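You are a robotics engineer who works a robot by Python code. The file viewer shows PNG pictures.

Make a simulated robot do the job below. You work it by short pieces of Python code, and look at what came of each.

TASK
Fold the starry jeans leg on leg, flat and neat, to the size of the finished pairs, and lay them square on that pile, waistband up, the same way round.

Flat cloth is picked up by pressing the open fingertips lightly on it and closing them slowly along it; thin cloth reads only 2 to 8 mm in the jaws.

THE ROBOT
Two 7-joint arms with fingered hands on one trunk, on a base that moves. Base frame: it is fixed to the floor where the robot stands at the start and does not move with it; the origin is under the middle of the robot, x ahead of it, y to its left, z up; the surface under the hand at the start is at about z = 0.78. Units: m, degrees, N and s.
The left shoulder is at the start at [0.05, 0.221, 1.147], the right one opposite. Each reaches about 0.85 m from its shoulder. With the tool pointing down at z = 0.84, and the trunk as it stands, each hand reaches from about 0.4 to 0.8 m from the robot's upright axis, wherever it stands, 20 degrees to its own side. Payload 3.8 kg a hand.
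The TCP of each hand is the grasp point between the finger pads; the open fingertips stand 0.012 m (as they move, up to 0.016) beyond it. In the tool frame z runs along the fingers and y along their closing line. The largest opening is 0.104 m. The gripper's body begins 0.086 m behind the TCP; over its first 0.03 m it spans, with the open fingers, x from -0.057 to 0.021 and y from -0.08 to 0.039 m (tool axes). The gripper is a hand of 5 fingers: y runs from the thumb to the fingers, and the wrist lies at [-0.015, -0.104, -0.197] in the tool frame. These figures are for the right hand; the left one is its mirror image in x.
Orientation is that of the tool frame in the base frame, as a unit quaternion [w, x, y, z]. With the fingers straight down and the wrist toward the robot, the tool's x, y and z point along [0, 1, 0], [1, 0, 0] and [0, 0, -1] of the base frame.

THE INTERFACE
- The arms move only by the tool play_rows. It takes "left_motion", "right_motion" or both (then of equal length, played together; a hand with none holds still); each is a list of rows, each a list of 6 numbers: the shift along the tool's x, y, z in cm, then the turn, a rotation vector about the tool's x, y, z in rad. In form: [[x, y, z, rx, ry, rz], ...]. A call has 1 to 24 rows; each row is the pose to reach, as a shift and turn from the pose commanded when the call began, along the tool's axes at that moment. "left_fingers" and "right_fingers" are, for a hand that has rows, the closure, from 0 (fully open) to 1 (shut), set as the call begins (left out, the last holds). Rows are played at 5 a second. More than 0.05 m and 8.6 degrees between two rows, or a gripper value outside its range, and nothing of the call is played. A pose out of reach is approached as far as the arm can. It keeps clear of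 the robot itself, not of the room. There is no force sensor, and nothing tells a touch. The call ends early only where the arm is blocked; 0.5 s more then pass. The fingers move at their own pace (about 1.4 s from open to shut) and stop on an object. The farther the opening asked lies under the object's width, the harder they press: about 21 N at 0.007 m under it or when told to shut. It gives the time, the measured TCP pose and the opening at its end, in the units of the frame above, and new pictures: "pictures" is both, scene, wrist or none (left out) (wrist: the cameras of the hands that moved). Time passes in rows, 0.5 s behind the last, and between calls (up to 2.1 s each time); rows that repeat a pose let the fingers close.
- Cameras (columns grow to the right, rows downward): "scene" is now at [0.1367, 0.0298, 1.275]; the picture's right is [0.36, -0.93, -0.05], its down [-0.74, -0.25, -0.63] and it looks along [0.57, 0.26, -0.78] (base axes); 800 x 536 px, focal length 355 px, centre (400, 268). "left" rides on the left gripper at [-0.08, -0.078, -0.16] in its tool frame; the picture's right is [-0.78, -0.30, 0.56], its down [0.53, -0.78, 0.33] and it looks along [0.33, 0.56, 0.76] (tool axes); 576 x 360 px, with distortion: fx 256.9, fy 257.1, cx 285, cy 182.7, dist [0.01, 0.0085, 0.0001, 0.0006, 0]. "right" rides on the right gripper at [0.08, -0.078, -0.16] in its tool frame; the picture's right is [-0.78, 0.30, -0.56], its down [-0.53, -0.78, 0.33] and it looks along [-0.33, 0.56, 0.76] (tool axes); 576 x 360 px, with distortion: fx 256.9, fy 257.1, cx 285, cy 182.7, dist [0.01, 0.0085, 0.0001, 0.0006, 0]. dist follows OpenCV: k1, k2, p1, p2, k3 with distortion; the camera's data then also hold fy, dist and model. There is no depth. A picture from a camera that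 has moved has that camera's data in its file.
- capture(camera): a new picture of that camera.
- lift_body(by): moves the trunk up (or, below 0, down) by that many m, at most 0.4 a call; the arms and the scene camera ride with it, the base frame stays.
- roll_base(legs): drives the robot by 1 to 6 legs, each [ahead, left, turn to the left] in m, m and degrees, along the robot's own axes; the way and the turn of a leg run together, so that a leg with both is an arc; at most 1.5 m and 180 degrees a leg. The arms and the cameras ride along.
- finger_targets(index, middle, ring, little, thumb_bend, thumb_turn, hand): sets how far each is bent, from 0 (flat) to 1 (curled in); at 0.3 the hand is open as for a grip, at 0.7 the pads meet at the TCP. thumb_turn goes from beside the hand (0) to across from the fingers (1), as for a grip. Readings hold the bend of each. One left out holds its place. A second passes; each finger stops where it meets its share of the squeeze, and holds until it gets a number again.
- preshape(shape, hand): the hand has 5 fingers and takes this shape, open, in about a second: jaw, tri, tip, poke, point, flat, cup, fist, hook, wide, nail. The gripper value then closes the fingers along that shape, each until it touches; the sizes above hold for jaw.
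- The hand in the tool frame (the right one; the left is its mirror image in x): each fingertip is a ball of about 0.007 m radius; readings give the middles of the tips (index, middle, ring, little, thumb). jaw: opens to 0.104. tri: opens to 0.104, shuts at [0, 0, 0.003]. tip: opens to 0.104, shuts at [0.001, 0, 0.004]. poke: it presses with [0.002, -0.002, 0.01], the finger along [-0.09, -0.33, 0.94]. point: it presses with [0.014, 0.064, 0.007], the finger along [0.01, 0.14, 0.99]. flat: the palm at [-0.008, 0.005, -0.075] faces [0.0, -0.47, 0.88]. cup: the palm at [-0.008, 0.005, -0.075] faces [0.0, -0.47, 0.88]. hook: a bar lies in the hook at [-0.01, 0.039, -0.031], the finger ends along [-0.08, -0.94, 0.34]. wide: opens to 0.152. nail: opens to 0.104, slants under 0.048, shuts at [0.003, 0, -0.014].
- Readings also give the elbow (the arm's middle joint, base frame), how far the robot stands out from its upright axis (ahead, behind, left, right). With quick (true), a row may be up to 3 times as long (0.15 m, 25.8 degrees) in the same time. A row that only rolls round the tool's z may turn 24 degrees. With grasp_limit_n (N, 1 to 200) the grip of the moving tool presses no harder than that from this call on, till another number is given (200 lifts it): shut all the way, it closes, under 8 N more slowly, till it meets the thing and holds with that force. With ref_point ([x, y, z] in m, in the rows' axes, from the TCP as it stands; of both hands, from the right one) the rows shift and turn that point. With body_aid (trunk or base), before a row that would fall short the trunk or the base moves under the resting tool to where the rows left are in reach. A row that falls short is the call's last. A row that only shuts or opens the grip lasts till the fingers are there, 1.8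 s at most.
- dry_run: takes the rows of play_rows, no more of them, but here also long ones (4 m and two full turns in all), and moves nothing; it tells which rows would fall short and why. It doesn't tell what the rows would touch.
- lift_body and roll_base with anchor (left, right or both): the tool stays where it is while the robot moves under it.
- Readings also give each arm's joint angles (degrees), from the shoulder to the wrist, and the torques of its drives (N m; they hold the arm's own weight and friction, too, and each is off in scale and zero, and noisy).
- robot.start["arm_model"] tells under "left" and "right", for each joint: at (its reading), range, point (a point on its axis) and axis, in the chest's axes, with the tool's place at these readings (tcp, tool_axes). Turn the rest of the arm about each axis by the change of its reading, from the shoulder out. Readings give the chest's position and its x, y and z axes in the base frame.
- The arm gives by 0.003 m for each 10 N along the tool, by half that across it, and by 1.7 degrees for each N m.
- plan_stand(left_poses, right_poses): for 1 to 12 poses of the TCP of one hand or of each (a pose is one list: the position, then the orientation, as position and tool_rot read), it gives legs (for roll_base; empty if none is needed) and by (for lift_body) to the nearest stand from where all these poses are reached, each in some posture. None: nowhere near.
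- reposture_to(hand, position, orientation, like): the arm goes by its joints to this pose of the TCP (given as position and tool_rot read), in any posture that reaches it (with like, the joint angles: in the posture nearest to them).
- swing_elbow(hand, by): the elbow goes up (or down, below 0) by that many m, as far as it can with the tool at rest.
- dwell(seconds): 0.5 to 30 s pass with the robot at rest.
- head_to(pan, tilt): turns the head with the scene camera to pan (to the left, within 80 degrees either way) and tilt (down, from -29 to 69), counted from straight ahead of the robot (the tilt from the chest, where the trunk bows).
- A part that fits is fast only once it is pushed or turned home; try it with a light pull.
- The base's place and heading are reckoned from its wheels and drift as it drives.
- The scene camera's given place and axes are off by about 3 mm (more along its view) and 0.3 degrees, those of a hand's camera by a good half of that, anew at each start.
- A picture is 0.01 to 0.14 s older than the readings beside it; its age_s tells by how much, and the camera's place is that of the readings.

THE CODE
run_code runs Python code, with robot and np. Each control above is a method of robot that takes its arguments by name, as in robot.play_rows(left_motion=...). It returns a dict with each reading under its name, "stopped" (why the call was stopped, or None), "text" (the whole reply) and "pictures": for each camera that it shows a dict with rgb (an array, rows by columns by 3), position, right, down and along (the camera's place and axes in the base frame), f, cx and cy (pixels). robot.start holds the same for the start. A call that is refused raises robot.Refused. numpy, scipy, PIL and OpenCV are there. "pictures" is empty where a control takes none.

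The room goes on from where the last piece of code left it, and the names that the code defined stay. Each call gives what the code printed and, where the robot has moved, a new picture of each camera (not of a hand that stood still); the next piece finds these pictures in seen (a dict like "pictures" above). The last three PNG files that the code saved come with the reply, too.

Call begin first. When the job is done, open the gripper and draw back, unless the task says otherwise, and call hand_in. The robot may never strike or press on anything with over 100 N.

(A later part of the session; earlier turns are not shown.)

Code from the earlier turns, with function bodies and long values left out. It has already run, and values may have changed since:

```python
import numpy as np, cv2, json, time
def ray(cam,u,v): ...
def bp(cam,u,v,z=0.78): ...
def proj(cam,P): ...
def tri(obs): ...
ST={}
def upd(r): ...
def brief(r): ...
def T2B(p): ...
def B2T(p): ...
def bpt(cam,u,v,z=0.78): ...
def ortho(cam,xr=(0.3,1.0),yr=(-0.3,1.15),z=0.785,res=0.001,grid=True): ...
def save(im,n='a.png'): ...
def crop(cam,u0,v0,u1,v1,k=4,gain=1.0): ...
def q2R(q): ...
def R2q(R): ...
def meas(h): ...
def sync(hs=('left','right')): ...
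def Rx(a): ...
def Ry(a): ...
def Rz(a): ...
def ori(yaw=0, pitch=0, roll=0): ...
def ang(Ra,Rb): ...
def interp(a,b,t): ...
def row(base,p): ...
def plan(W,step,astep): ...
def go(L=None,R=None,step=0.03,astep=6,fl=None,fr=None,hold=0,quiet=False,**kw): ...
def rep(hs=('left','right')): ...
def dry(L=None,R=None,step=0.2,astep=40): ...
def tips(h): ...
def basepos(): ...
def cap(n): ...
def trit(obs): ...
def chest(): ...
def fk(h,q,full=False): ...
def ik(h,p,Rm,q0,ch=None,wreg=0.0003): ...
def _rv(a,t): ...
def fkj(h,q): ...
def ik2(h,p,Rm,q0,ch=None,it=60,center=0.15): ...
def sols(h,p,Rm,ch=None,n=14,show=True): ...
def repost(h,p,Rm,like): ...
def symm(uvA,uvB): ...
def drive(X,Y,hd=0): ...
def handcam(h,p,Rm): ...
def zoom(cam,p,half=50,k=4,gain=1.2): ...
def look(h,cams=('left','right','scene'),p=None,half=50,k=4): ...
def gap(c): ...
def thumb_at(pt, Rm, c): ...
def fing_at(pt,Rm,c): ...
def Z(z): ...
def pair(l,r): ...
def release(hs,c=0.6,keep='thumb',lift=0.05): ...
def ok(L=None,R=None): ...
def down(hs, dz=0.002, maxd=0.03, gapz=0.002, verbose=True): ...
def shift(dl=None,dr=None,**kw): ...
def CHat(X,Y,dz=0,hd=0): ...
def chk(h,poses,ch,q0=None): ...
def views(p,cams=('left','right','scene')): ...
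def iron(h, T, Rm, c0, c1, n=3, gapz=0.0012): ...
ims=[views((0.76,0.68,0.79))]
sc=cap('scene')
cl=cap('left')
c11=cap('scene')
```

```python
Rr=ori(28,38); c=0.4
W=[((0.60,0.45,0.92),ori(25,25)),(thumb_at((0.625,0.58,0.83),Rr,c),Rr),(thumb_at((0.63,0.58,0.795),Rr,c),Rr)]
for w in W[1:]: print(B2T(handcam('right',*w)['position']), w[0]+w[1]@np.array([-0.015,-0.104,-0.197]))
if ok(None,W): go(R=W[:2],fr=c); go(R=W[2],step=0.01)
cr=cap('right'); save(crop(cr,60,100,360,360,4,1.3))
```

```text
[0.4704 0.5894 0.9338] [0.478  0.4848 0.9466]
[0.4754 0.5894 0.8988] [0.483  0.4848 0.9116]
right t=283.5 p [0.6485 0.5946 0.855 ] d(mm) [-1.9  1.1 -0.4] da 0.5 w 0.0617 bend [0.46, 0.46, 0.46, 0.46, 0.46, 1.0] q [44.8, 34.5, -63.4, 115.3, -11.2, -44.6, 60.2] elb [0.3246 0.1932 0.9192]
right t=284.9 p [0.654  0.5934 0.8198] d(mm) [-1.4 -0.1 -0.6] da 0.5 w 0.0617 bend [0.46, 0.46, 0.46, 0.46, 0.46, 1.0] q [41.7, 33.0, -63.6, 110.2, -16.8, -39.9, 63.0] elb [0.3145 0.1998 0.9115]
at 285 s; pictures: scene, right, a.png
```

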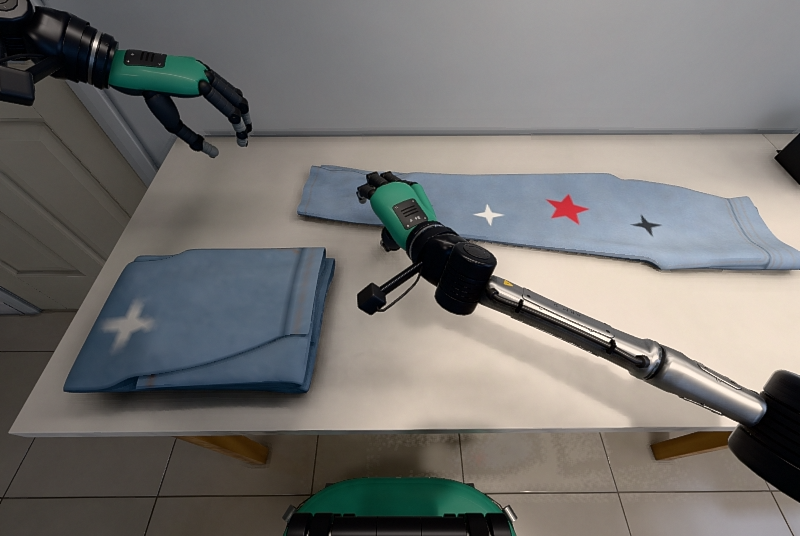

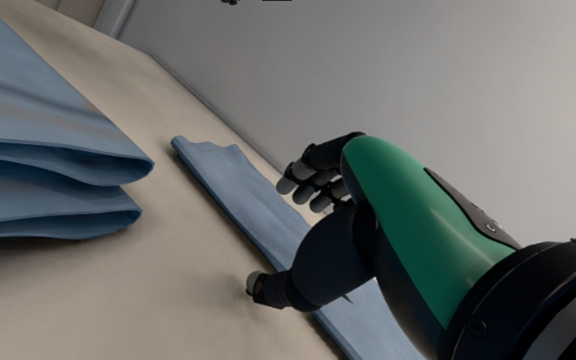

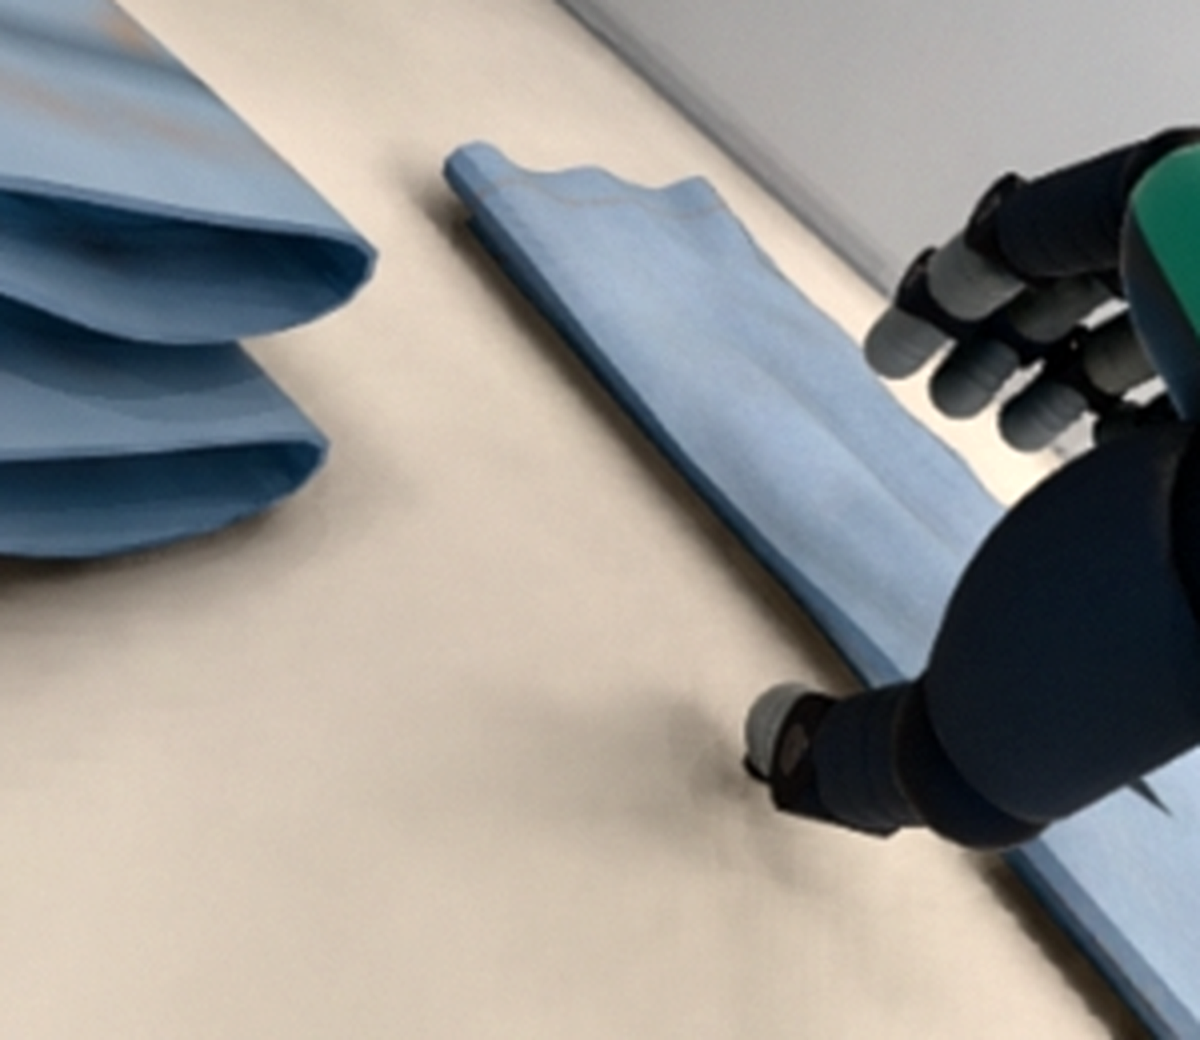

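```python
Rr=ori(28,44)
go(R=(thumb_at((0.648,0.59,0.7875),Rr,c),Rr),step=0.006,hold=1); print(tips('right')[4])
ims=[]
for x in (0.668,0.685,0.70):
    go(R=(thumb_at((x,0.59+(x-0.648)*0.2,0.7875),Rr,c),Rr),step=0.004,hold=0); print(tips('right')[4])
    ims.append(np.hstack([zoom(cap('right'),tips('right')[4],54,5),zoom(cap('left'),tips('right')[4],45,6),zoom(cap('scene'),tips('right')[4],54,5)]))
save(np.vstack(ims))
```

```text
right t=286.2 p [0.6685 0.6034 0.8178] d(mm) [-2.4  1.2  2. ] da 0.4 w 0.0599 bend [0.46, 0.46, 0.46, 0.46, 0.47, 1.0] q [37.2, 29.1, -60.1, 105.0, -28.8, -33.1, 68.4] elb [0.3046 0.2184 0.8911]
[0.6475 0.5918 0.7896]
right t=287.9 p [0.6874 0.6071 0.8189] d(mm) [-3.5  1.   3.1] da 0.7 w 0.0631 bend [0.46, 0.46, 0.46, 0.46, 0.45, 0.99] q [40.2, 27.4, -60.7, 101.1, -27.0, -31.9, 68.4] elb [0.3179 0.2266 0.8945]
[0.6644 0.5945 0.7899]
right t=289.4 p [0.7034 0.6107 0.8183] d(mm) [-4.5  1.1  2.5] da 0.7 w 0.0609 bend [0.46, 0.46, 0.46, 0.46, 0.47, 1.0] q [42.2, 25.5, -60.6, 97.2, -25.9, -30.3, 67.9] elb [0.3261 0.2371 0.8979]
[0.6792 0.5966 0.7893]
right t=290.7 p [0.7187 0.6135 0.818 ] d(mm) [-4.2  1.   2.2] da 0.6 w 0.0605 bend [0.46, 0.46, 0.46, 0.46, 0.48, 0.99] q [44.3, 24.0, -61.0, 93.7, -25.3, -29.0, 68.3] elb [0.3358 0.2436 0.9005]
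[0.6945 0.6023 0.7891]
at 291 s; pictures: scene, right, a.png
```

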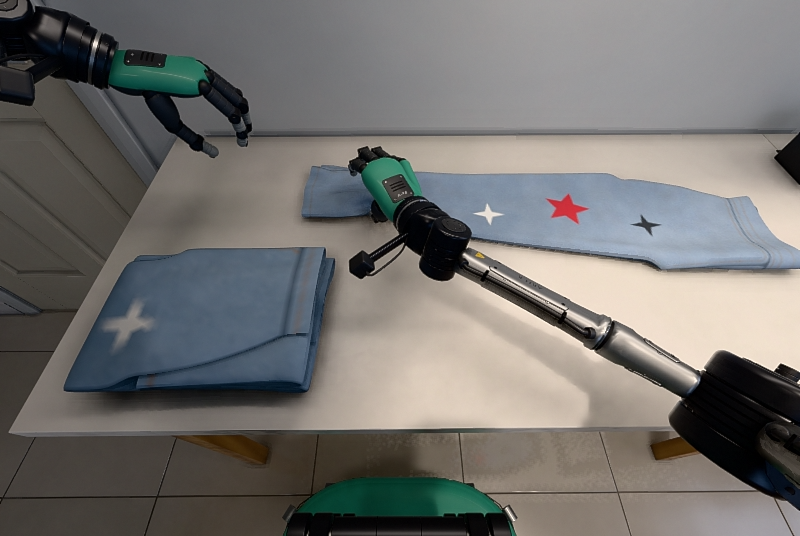

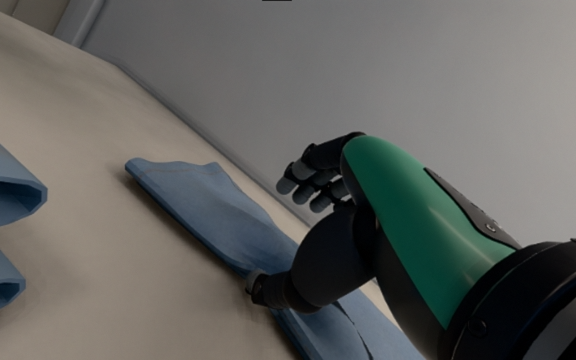

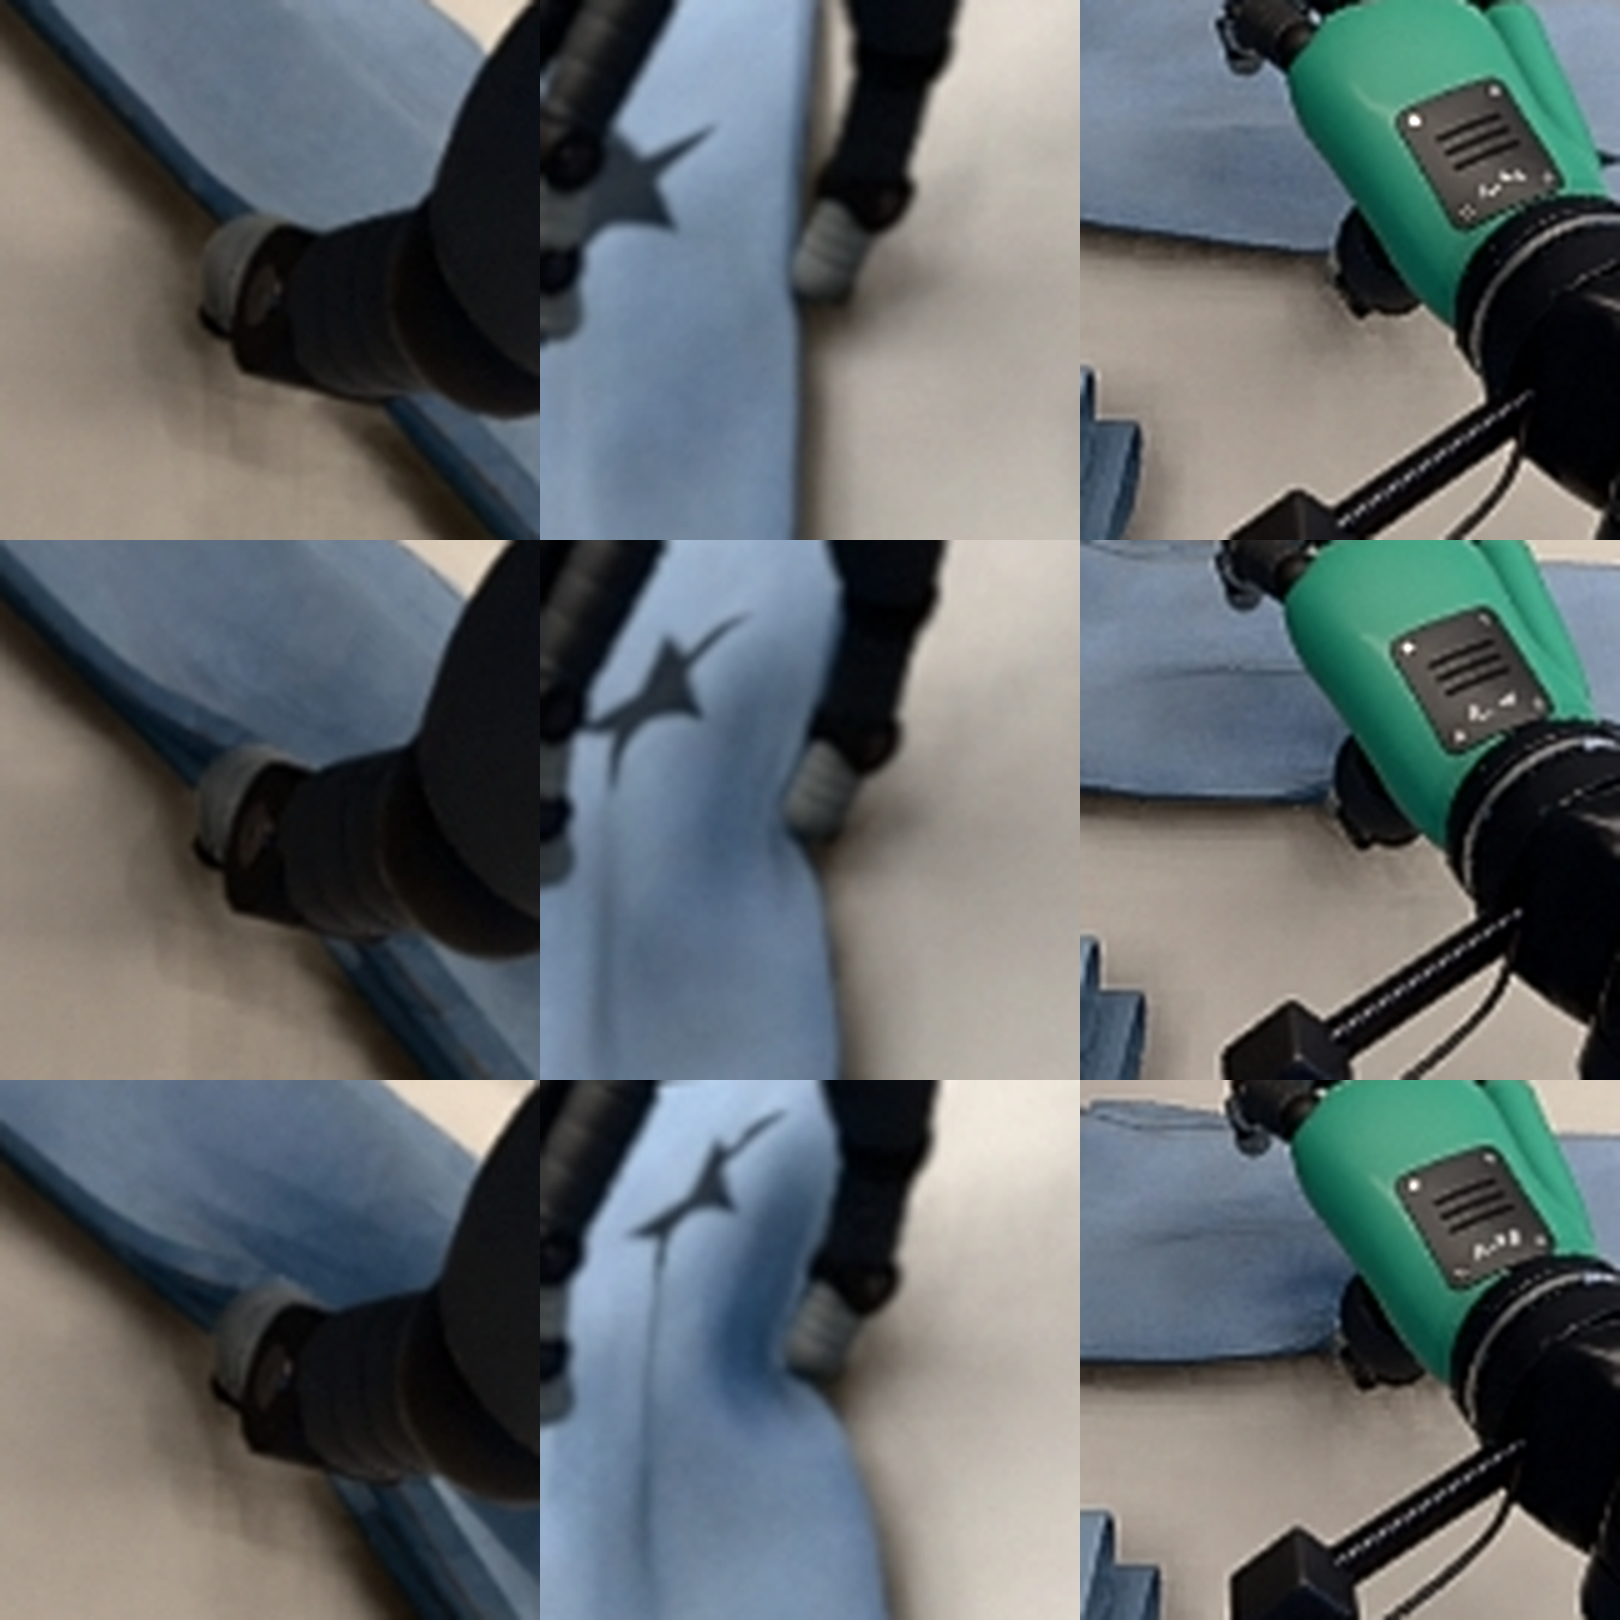

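```python
go(R=(thumb_at((0.665,0.595,0.795),Rr,c),Rr),step=0.008)
Rm=ori(0,0,5)
go(R=[(thumb_at((0.66,0.59,0.83),Rr,c),Rr),((0.74,0.595,0.835),Rm)],fr=0.42)
sc=cap('scene'); cr=cap('right'); cl=cap('left')
save(np.hstack([ortho(c_,(0.63,0.87),(0.48,0.78),z=0.79,res=0.0006) for c_ in (sc,cr,cl)])); print(tips('right'))
```

```text
right t=292.2 p [0.6865 0.6075 0.823 ] d(mm) [-1.4  0.3 -0.3] da 0.3 w 0.0651 bend [0.46, 0.46, 0.46, 0.46, 0.44, 1.0] q [40.1, 27.4, -60.4, 102.0, -26.7, -32.7, 67.5] elb [0.3161 0.2246 0.8949]
right t=295.0 p [0.7399 0.5962 0.8338] d(mm) [-0.1  1.2 -1.2] da 0.4 w 0.0599 bend [0.47, 0.47, 0.47, 0.47, 0.47, 1.0] q [66.0, 7.9, -57.3, 75.8, 23.5, -77.3, 53.6] elb [0.4228 0.3227 0.9752]
[[0.777  0.6031 0.831 ]
 [0.777  0.5854 0.8288]
 [0.7773 0.5696 0.8317]
 [0.7793 0.553  0.8433]
 [0.7004 0.5954 0.8309]]
at 295 s; pictures: scene, right, a.png
```

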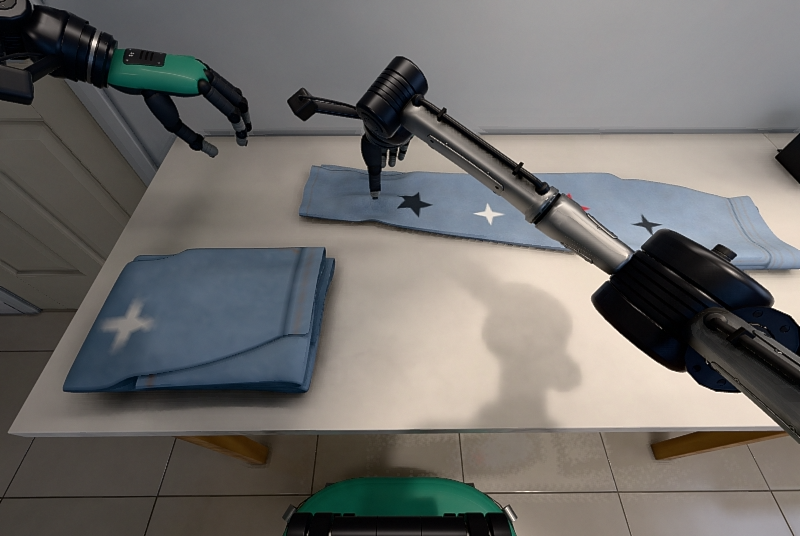

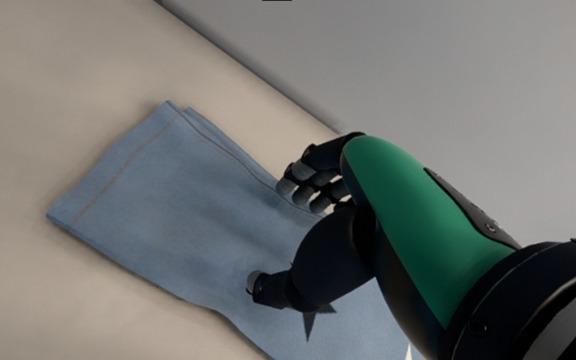

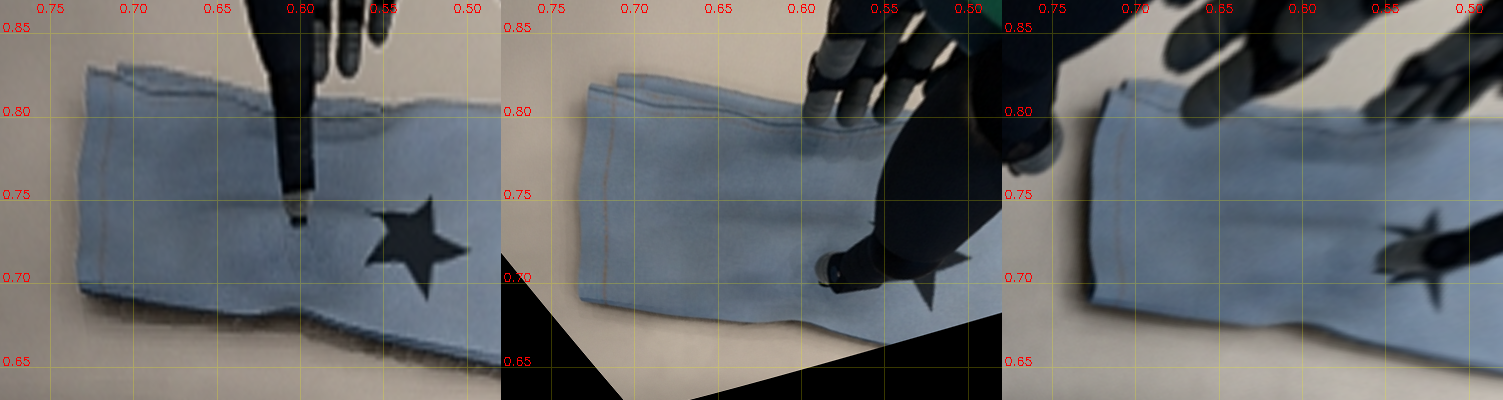

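```python
Rm=ori(-3,1,6)
W=[((0.744,0.645,0.825),Rm),((0.744,0.645,0.793),Rm),((0.744,0.64,0.83),ori(-3,1,50))]
if ok(None,W):
    go(R=W[0],fr=0.14,hold=1); go(R=W[1],step=0.006,hold=1)
    for cc in (0.35,0.55):
        go(R=(None,None),fr=cc,hold=1,grasp_limit_n=7,quiet=True)
    ims=[views((0.75,0.68,0.80))]
    go(R=(None,None),fr=0.9,hold=4,grasp_limit_n=5)
    go(R=((0.744,0.645,0.815),ori(-3,1,25)),step=0.006,astep=3,hold=1); ims.append(views((0.75,0.68,0.81)))
    save(np.vstack(ims))
```

```text
right t=295.9 p [0.7432 0.6465 0.825 ] d(mm) [-0.8  1.5  0. ] da 0.2 w 0.0891 bend [0.35, 0.36, 0.35, 0.37, 0.36, 0.98] q [67.0, -0.9, -59.2, 66.6, 17.8, -75.3, 59.6] elb [0.4229 0.3656 0.9752]
right t=297.6 p [0.7428 0.6467 0.7958] d(mm) [-1.2  1.7  2.8] da 0.6 w 0.0888 bend [0.35, 0.36, 0.35, 0.37, 0.36, 0.98] q [64.9, -1.4, -60.2, 64.1, 15.9, -71.5, 60.4] elb [0.4145 0.3684 0.9659]
right t=301.1 p [0.7426 0.6451 0.795 ] d(mm) [-1.4  0.1  2. ] da 0.8 w 0.0304 bend [0.6, 0.59, 0.61, 0.62, 0.58, 1.0] q [64.9, -1.3, -60.3, 64.2, 15.8, -71.5, 60.3] elb [0.4145 0.3684 0.9659]
right t=303.2 p [0.7429 0.6445 0.8143] d(mm) [-1.1 -0.5 -0.7] da 0.0 w 0.0181 bend [0.64, 0.64, 0.66, 0.67, 0.64, 1.0] q [58.2, 6.9, -52.9, 75.2, 23.1, -61.1, 62.8] elb [0.3963 0.3265 0.9402]
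at 303 s; pictures: scene, right, a.png
```

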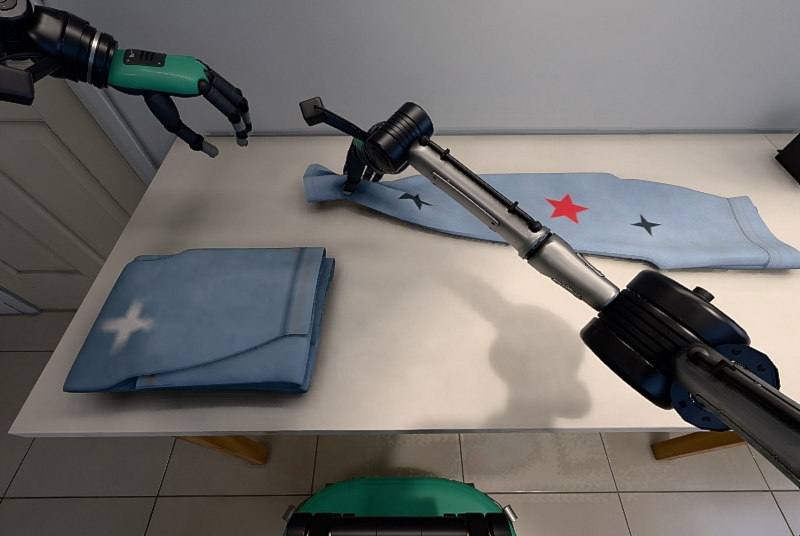

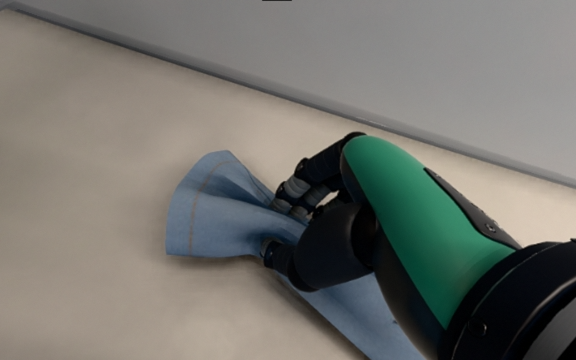

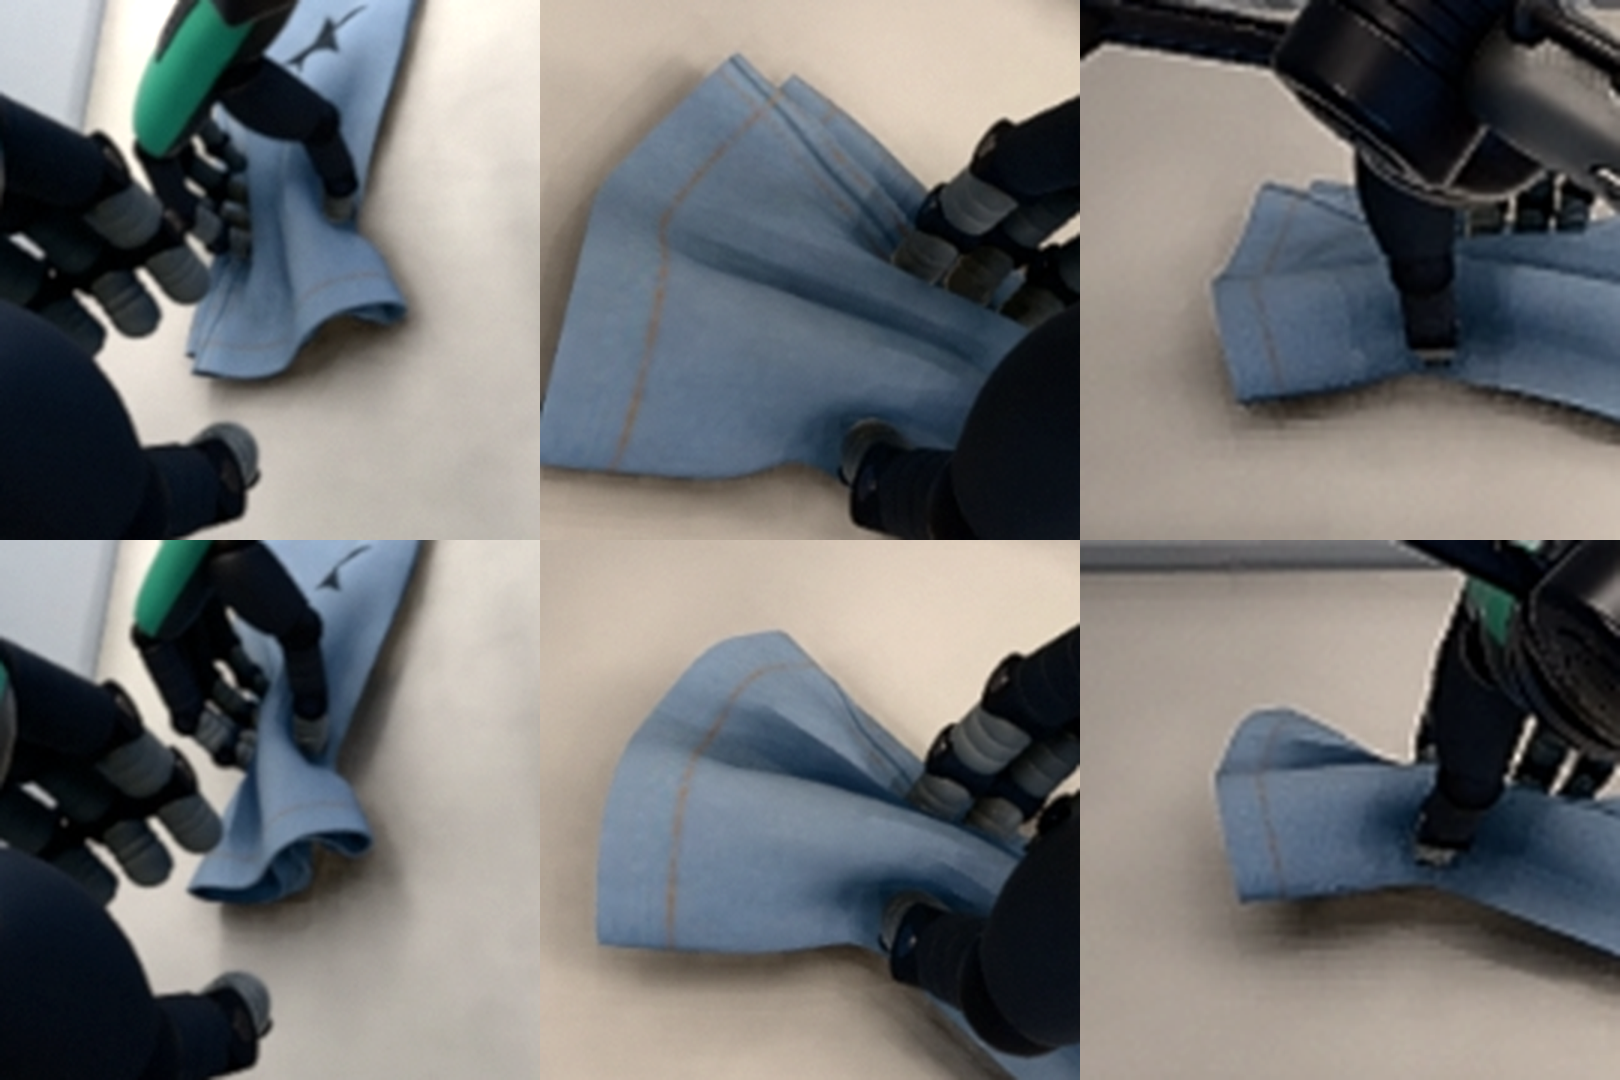

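```python
W=((0.744,0.645,0.822),ori(-3,1,42))
if ok(None,W): go(R=W,step=0.006,astep=3)
r=upd(robot.finger_targets(index=0.05,middle=0.05,ring=0.05,little=0.05,thumb_bend=0.4,thumb_turn=1,hand='left'))
print(np.array(ST['left_fingertips']),ST['left_bend'])
tl=np.array(ST['left_fingertips'])[4]
Ri=ori(-78,38)
def th(pt,Rm): return (np.array(pt)-Rm@tl,Rm)
W=[th((0.74,0.80,0.85),Ri),th((0.745,0.765,0.797),Ri)]
print(dry(L=W+[th((0.75,0.69,0.79),Ri)]))
if ok(W,None): go(L=W,step=0.015)
print(tips('left'))
cl=cap('left'); save(crop(cl,200,100,460,330,4,1.3))
```

```text
right t=305.0 p [0.7432 0.6447 0.8214] d(mm) [-0.8 -0.3 -0.6] da 0.2 w 0.0142 bend [0.66, 0.65, 0.68, 0.69, 0.65, 1.0] q [51.6, 11.6, -48.0, 78.7, 31.6, -46.9, 62.7] elb [0.3757 0.2988 0.9186]
[[-0.006   0.037   0.0065]
 [ 0.01    0.035   0.007 ]
 [ 0.0268  0.0357  0.0016]
 [ 0.0422  0.0378 -0.0139]
 [ 0.0001 -0.045   0.0028]] [0.46, 0.47, 0.47, 0.49, 0.42, 0.99]
every row is in reach
left fingertips at the last pose, as now bent (base frame): [[0.555, 0.811, 0.839], [0.568, 0.819, 0.837], [0.582, 0.829, 0.841], [0.591, 0.844, 0.855], [0.529, 0.872, 0.79]]
left t=309.1 p [0.7534 0.7321 0.8263] d(mm) [ 1.4  0.1 -0.6] da 0.3 w 0.0982 bend [0.25, 0.18, 0.21, 0.12, 0.34, 0.98] q [62.6, 21.2, -18.6, 32.5, 103.1, -84.9, -94.9] elb [0.4099 0.8737 0.9768]
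[[0.7555 0.6801 0.8662]
 [0.7772 0.6728 0.8746]
 [0.794  0.6857 0.8764]
 [0.8104 0.7054 0.8917]
 [0.7459 0.7668 0.7946]]
at 309 s; pictures: scene, right, left, a.png
```

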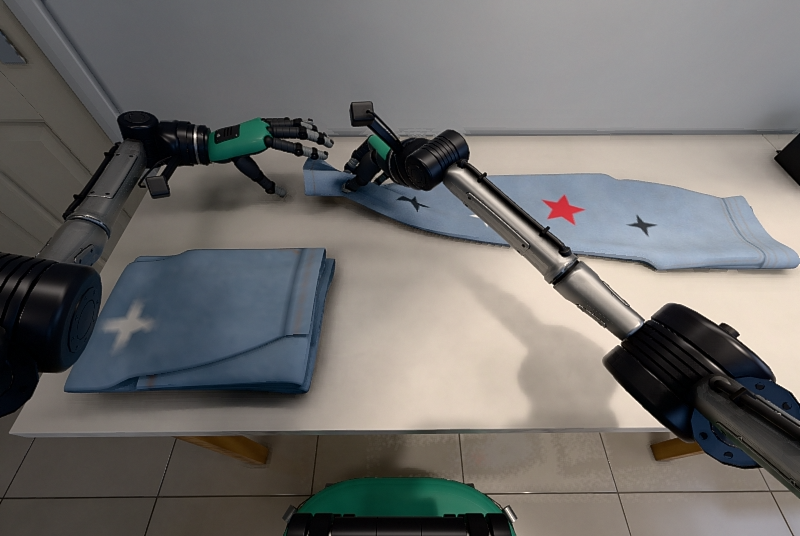

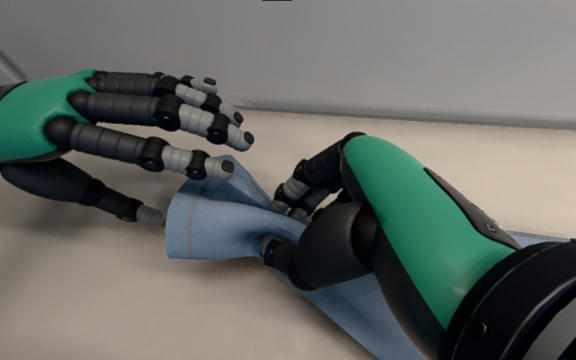

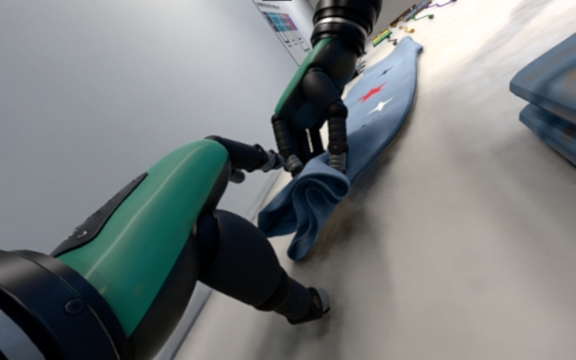

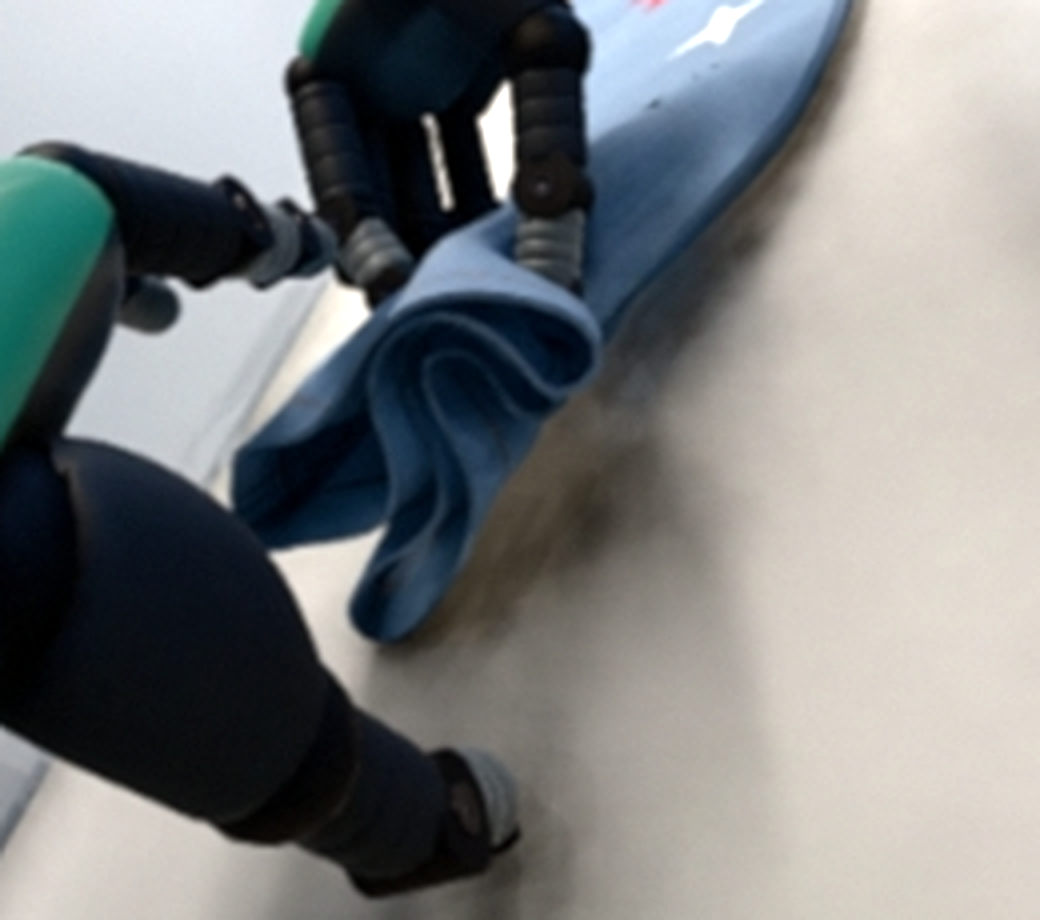

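```python
def atY(cam,u,v,Y):
    o,d=ray(cam,u,v); o=B2T(o); d=B2T(d); return o+d*(Y-o[1])/d[1]
for nme,(u,v) in dict(apex=(316,189),lowfar=(296,259),lownear=(335,202),topnear=(349,186),topfar=(260,222),inner=(319,222)).items(): print(nme,atY(cl,u,v,0.705))
r=upd(robot.dwell(seconds=1.5)); print(ST['left_bend']); print(tips('left')); print(tips('right'))
```

```text
apex [0.7291 0.705  0.8336]
lowfar [0.7932 0.705  0.7793]
lownear [0.7233 0.705  0.8163]
topnear [0.7061 0.705  0.8232]
topfar [0.7951 0.705  0.8309]
inner [0.7464 0.705  0.8059]
[0.25, 0.09, 0.11, 0.14, 0.12, 1.0]
[[0.7566 0.6814 0.8674]
 [0.7792 0.6688 0.8933]
 [0.7967 0.6822 0.8923]
 [0.8094 0.7077 0.8909]
 [0.7434 0.781  0.7883]]
[[0.756  0.6501 0.8224]
 [0.7561 0.6381 0.8106]
 [0.7516 0.6236 0.8026]
 [0.7513 0.6041 0.8026]
 [0.7308 0.6465 0.8195]]
at 311 s; pictures: scene, left
```

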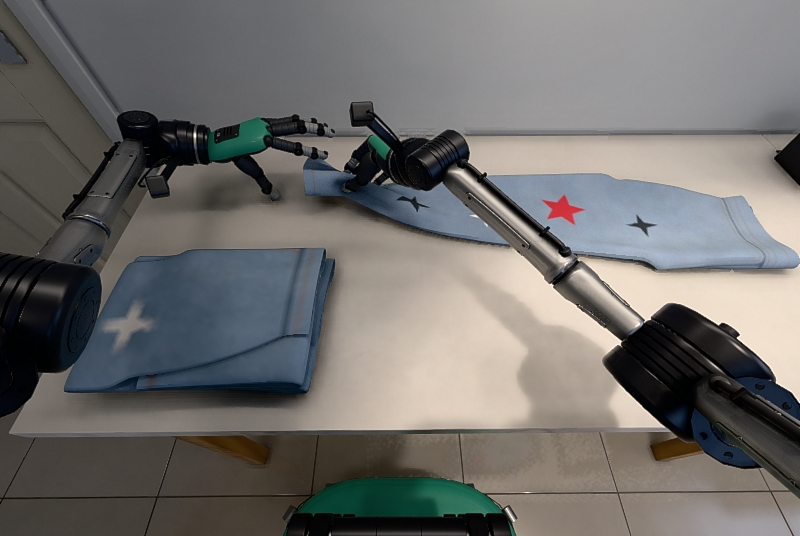

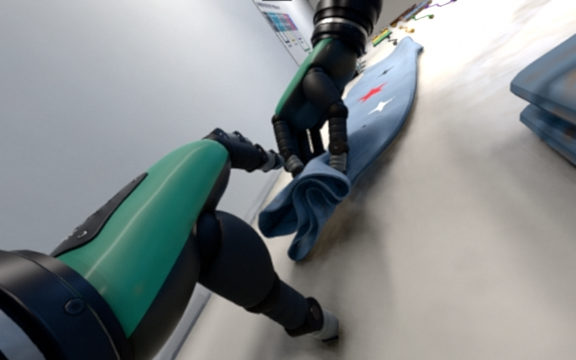

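```python
shift((0,0.005,0.008),None,grasp_limit_n=200)
r=upd(robot.finger_targets(index=0.0,middle=0.0,ring=0.0,little=0.0,thumb_bend=0.4,thumb_turn=1,hand='left')); print(ST['left_bend'])
r=upd(robot.dwell(seconds=1.0)); print(ST['left_bend']); print(np.array(ST['left_fingertips'])); print(tips('left'))
```

```text
left t=311.3 p [0.7529 0.7385 0.8341] d(mm) [ 1.   1.5 -0.8] da 0.3 w 0.123 bend [0.21, 0.05, 0.08, 0.1, 0.15, 0.98] q [62.5, 22.1, -18.3, 34.0, 103.1, -85.4, -93.6] elb [0.4075 0.8803 0.9801]
[0.0, 0.0, 0.0, 0.0, 0.32, 1.0]
[0.0, 0.0, 0.0, 0.0, 0.32, 1.0]
[[-0.0121  0.0984 -0.0273]
 [ 0.0116  0.1065 -0.0197]
 [ 0.0322  0.0978 -0.0246]
 [ 0.0543  0.0791 -0.0386]
 [ 0.0011 -0.056   0.0014]]
[[0.7534 0.6764 0.916 ]
 [0.7789 0.6704 0.915 ]
 [0.797  0.6842 0.9134]
 [0.814  0.7116 0.913 ]
 [0.7452 0.781  0.7983]]
at 314 s; pictures: scene, left
```

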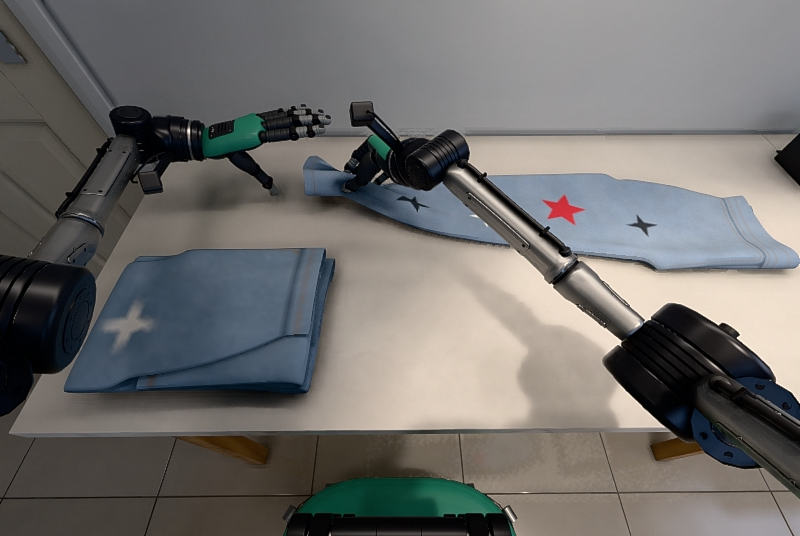

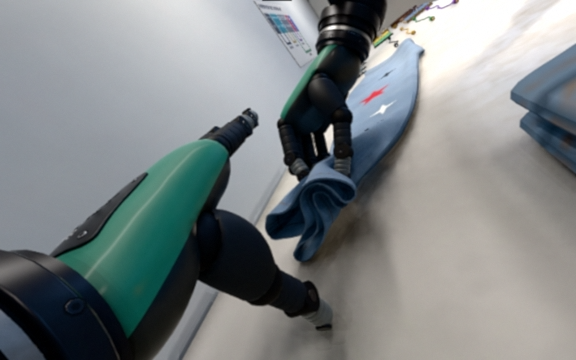

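```python
tl=np.array(ST['left_fingertips'])[4]
Ri=ori(-76,46)
WR=((0.744,0.647,0.822),ori(-3,1,48))
W=[th((0.74,0.76,0.797),Ri),th((0.742,0.725,0.791),Ri)]
print(dry(L=W+[th((0.746,0.70,0.79),Ri)]))
if ok(None,WR): go(R=WR,astep=3)
if ok(W,None): go(L=W,step=0.008,hold=1)
print(tips('left'))
cl=cap('left'); cr=cap('right'); sc=cap('scene')
save(np.hstack([crop(cl,200,100,420,340,4,1.3),crop(sc,250,80,440,240,6,1.3)]))
```

```text
every row is in reach
left fingertips at the last pose, as now bent (base frame): [[0.554, 0.8, 0.921], [0.579, 0.802, 0.922], [0.593, 0.82, 0.919], [0.6, 0.852, 0.916], [0.522, 0.88, 0.79]]
right t=314.5 p [0.7435 0.647  0.8211] d(mm) [-0.5 -0.  -0.9] da 0.4 w 0.0142 bend [0.66, 0.66, 0.68, 0.69, 0.65, 1.0] q [49.4, 12.1, -46.5, 78.4, 35.0, -41.5, 61.3] elb [0.3682 0.2967 0.9124]
left t=316.8 p [0.7501 0.6879 0.8311] d(mm) [ 0.  -0.  -1.2] da 0.1 w 0.1398 bend [0.0, 0.0, 0.0, 0.0, 0.32, 1.0] q [55.2, 18.3, -14.0, 41.5, 106.4, -80.0, -93.2] elb [0.391  0.8627 0.9455]
[[0.7505 0.6379 0.9183]
 [0.7758 0.6326 0.9213]
 [0.7935 0.6468 0.9185]
 [0.8094 0.6745 0.9148]
 [0.7416 0.7251 0.7895]]
at 317 s; pictures: scene, right, left
```

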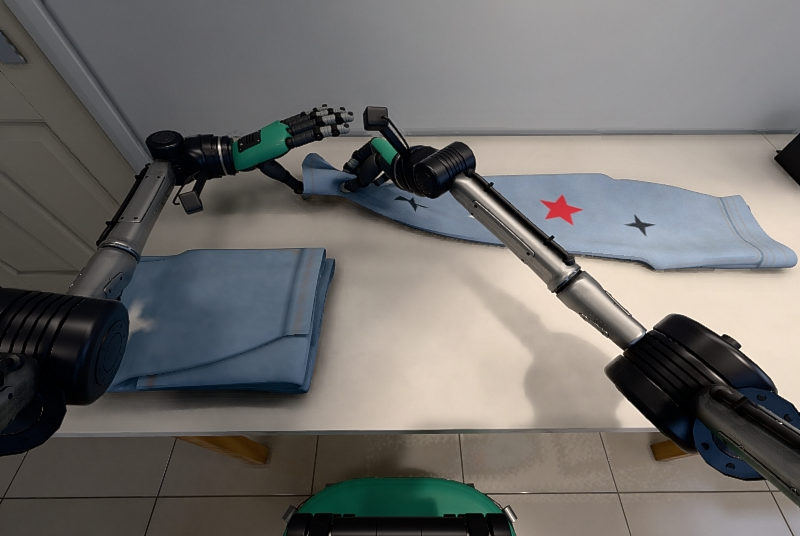

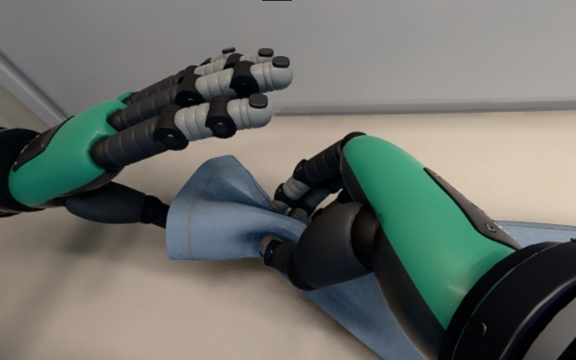

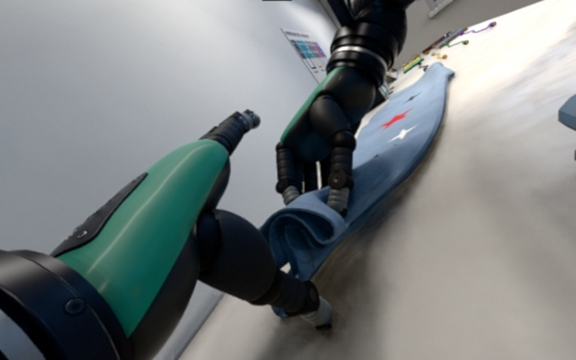

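```python
W=th((0.747,0.692,0.791),Ri)
if ok(W,None): go(L=W,step=0.006,hold=1)
print(tips('left'))
cl=cap('left'); cr=cap('right'); sc=cap('scene')
save(np.hstack([crop(cl,200,100,420,340,4,1.3),crop(sc,250,80,440,240,6,1.3)]),'d.png')
```

```text
left t=318.6 p [0.7569 0.6556 0.8315] d(mm) [ 1.8  0.6 -0.8] da 0.2 w 0.1397 bend [0.0, 0.0, 0.0, 0.0, 0.32, 1.0] q [55.4, 15.2, -14.8, 41.9, 104.9, -77.1, -92.5] elb [0.3958 0.8512 0.9445]
[[0.7572 0.6057 0.9188]
 [0.7825 0.6004 0.9218]
 [0.8002 0.6146 0.919 ]
 [0.8162 0.6423 0.9152]
 [0.749  0.6917 0.7889]]
at 319 s; pictures: scene, left
```

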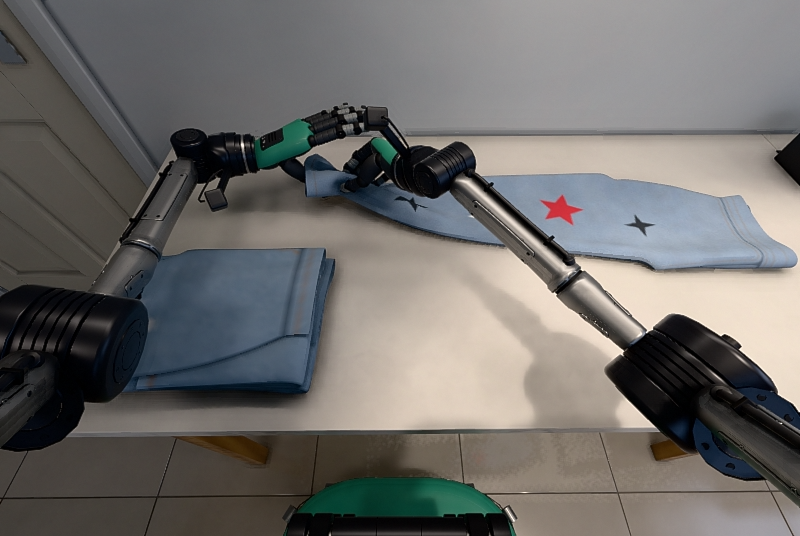

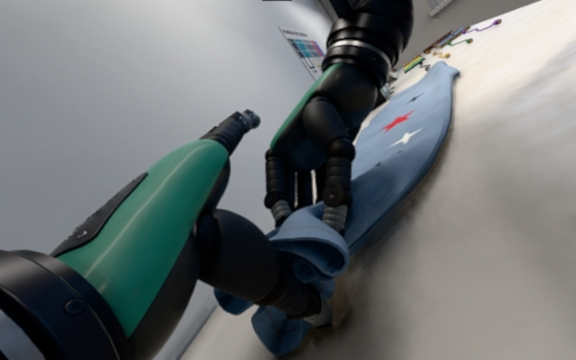

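```python
go(R=(None,None),fr=0.4,hold=2,grasp_limit_n=200)
W=[((0.744,0.60,0.845),None),((0.735,0.53,0.87),ori(-3,1,35))]
if ok(None,W): go(R=W,step=0.012)
cl=cap('left'); cr=cap('right'); sc=cap('scene')
save(np.hstack([crop(cl,200,150,400,350,4,1.3),crop(sc,270,120,430,280,5,1.3)]),'d.png')
```

```text
right t=320.6 p [0.742  0.6488 0.8207] d(mm) [-2.   1.8 -1.3] da 0.4 w 0.0623 bend [0.46, 0.46, 0.46, 0.47, 0.46, 1.0] q [49.4, 12.0, -46.4, 78.2, 35.2, -41.5, 61.3] elb [0.3682 0.2967 0.9124]
right t=323.4 p [0.7328 0.5301 0.8683] d(mm) [-2.2  0.1 -1.7] da 0.3 w 0.0623 bend [0.46, 0.46, 0.46, 0.47, 0.46, 1.0] q [52.3, 27.6, -42.7, 93.6, 41.3, -58.4, 56.9] elb [0.3628 0.2195 0.9386]
at 323 s; pictures: scene, right, d.png
```

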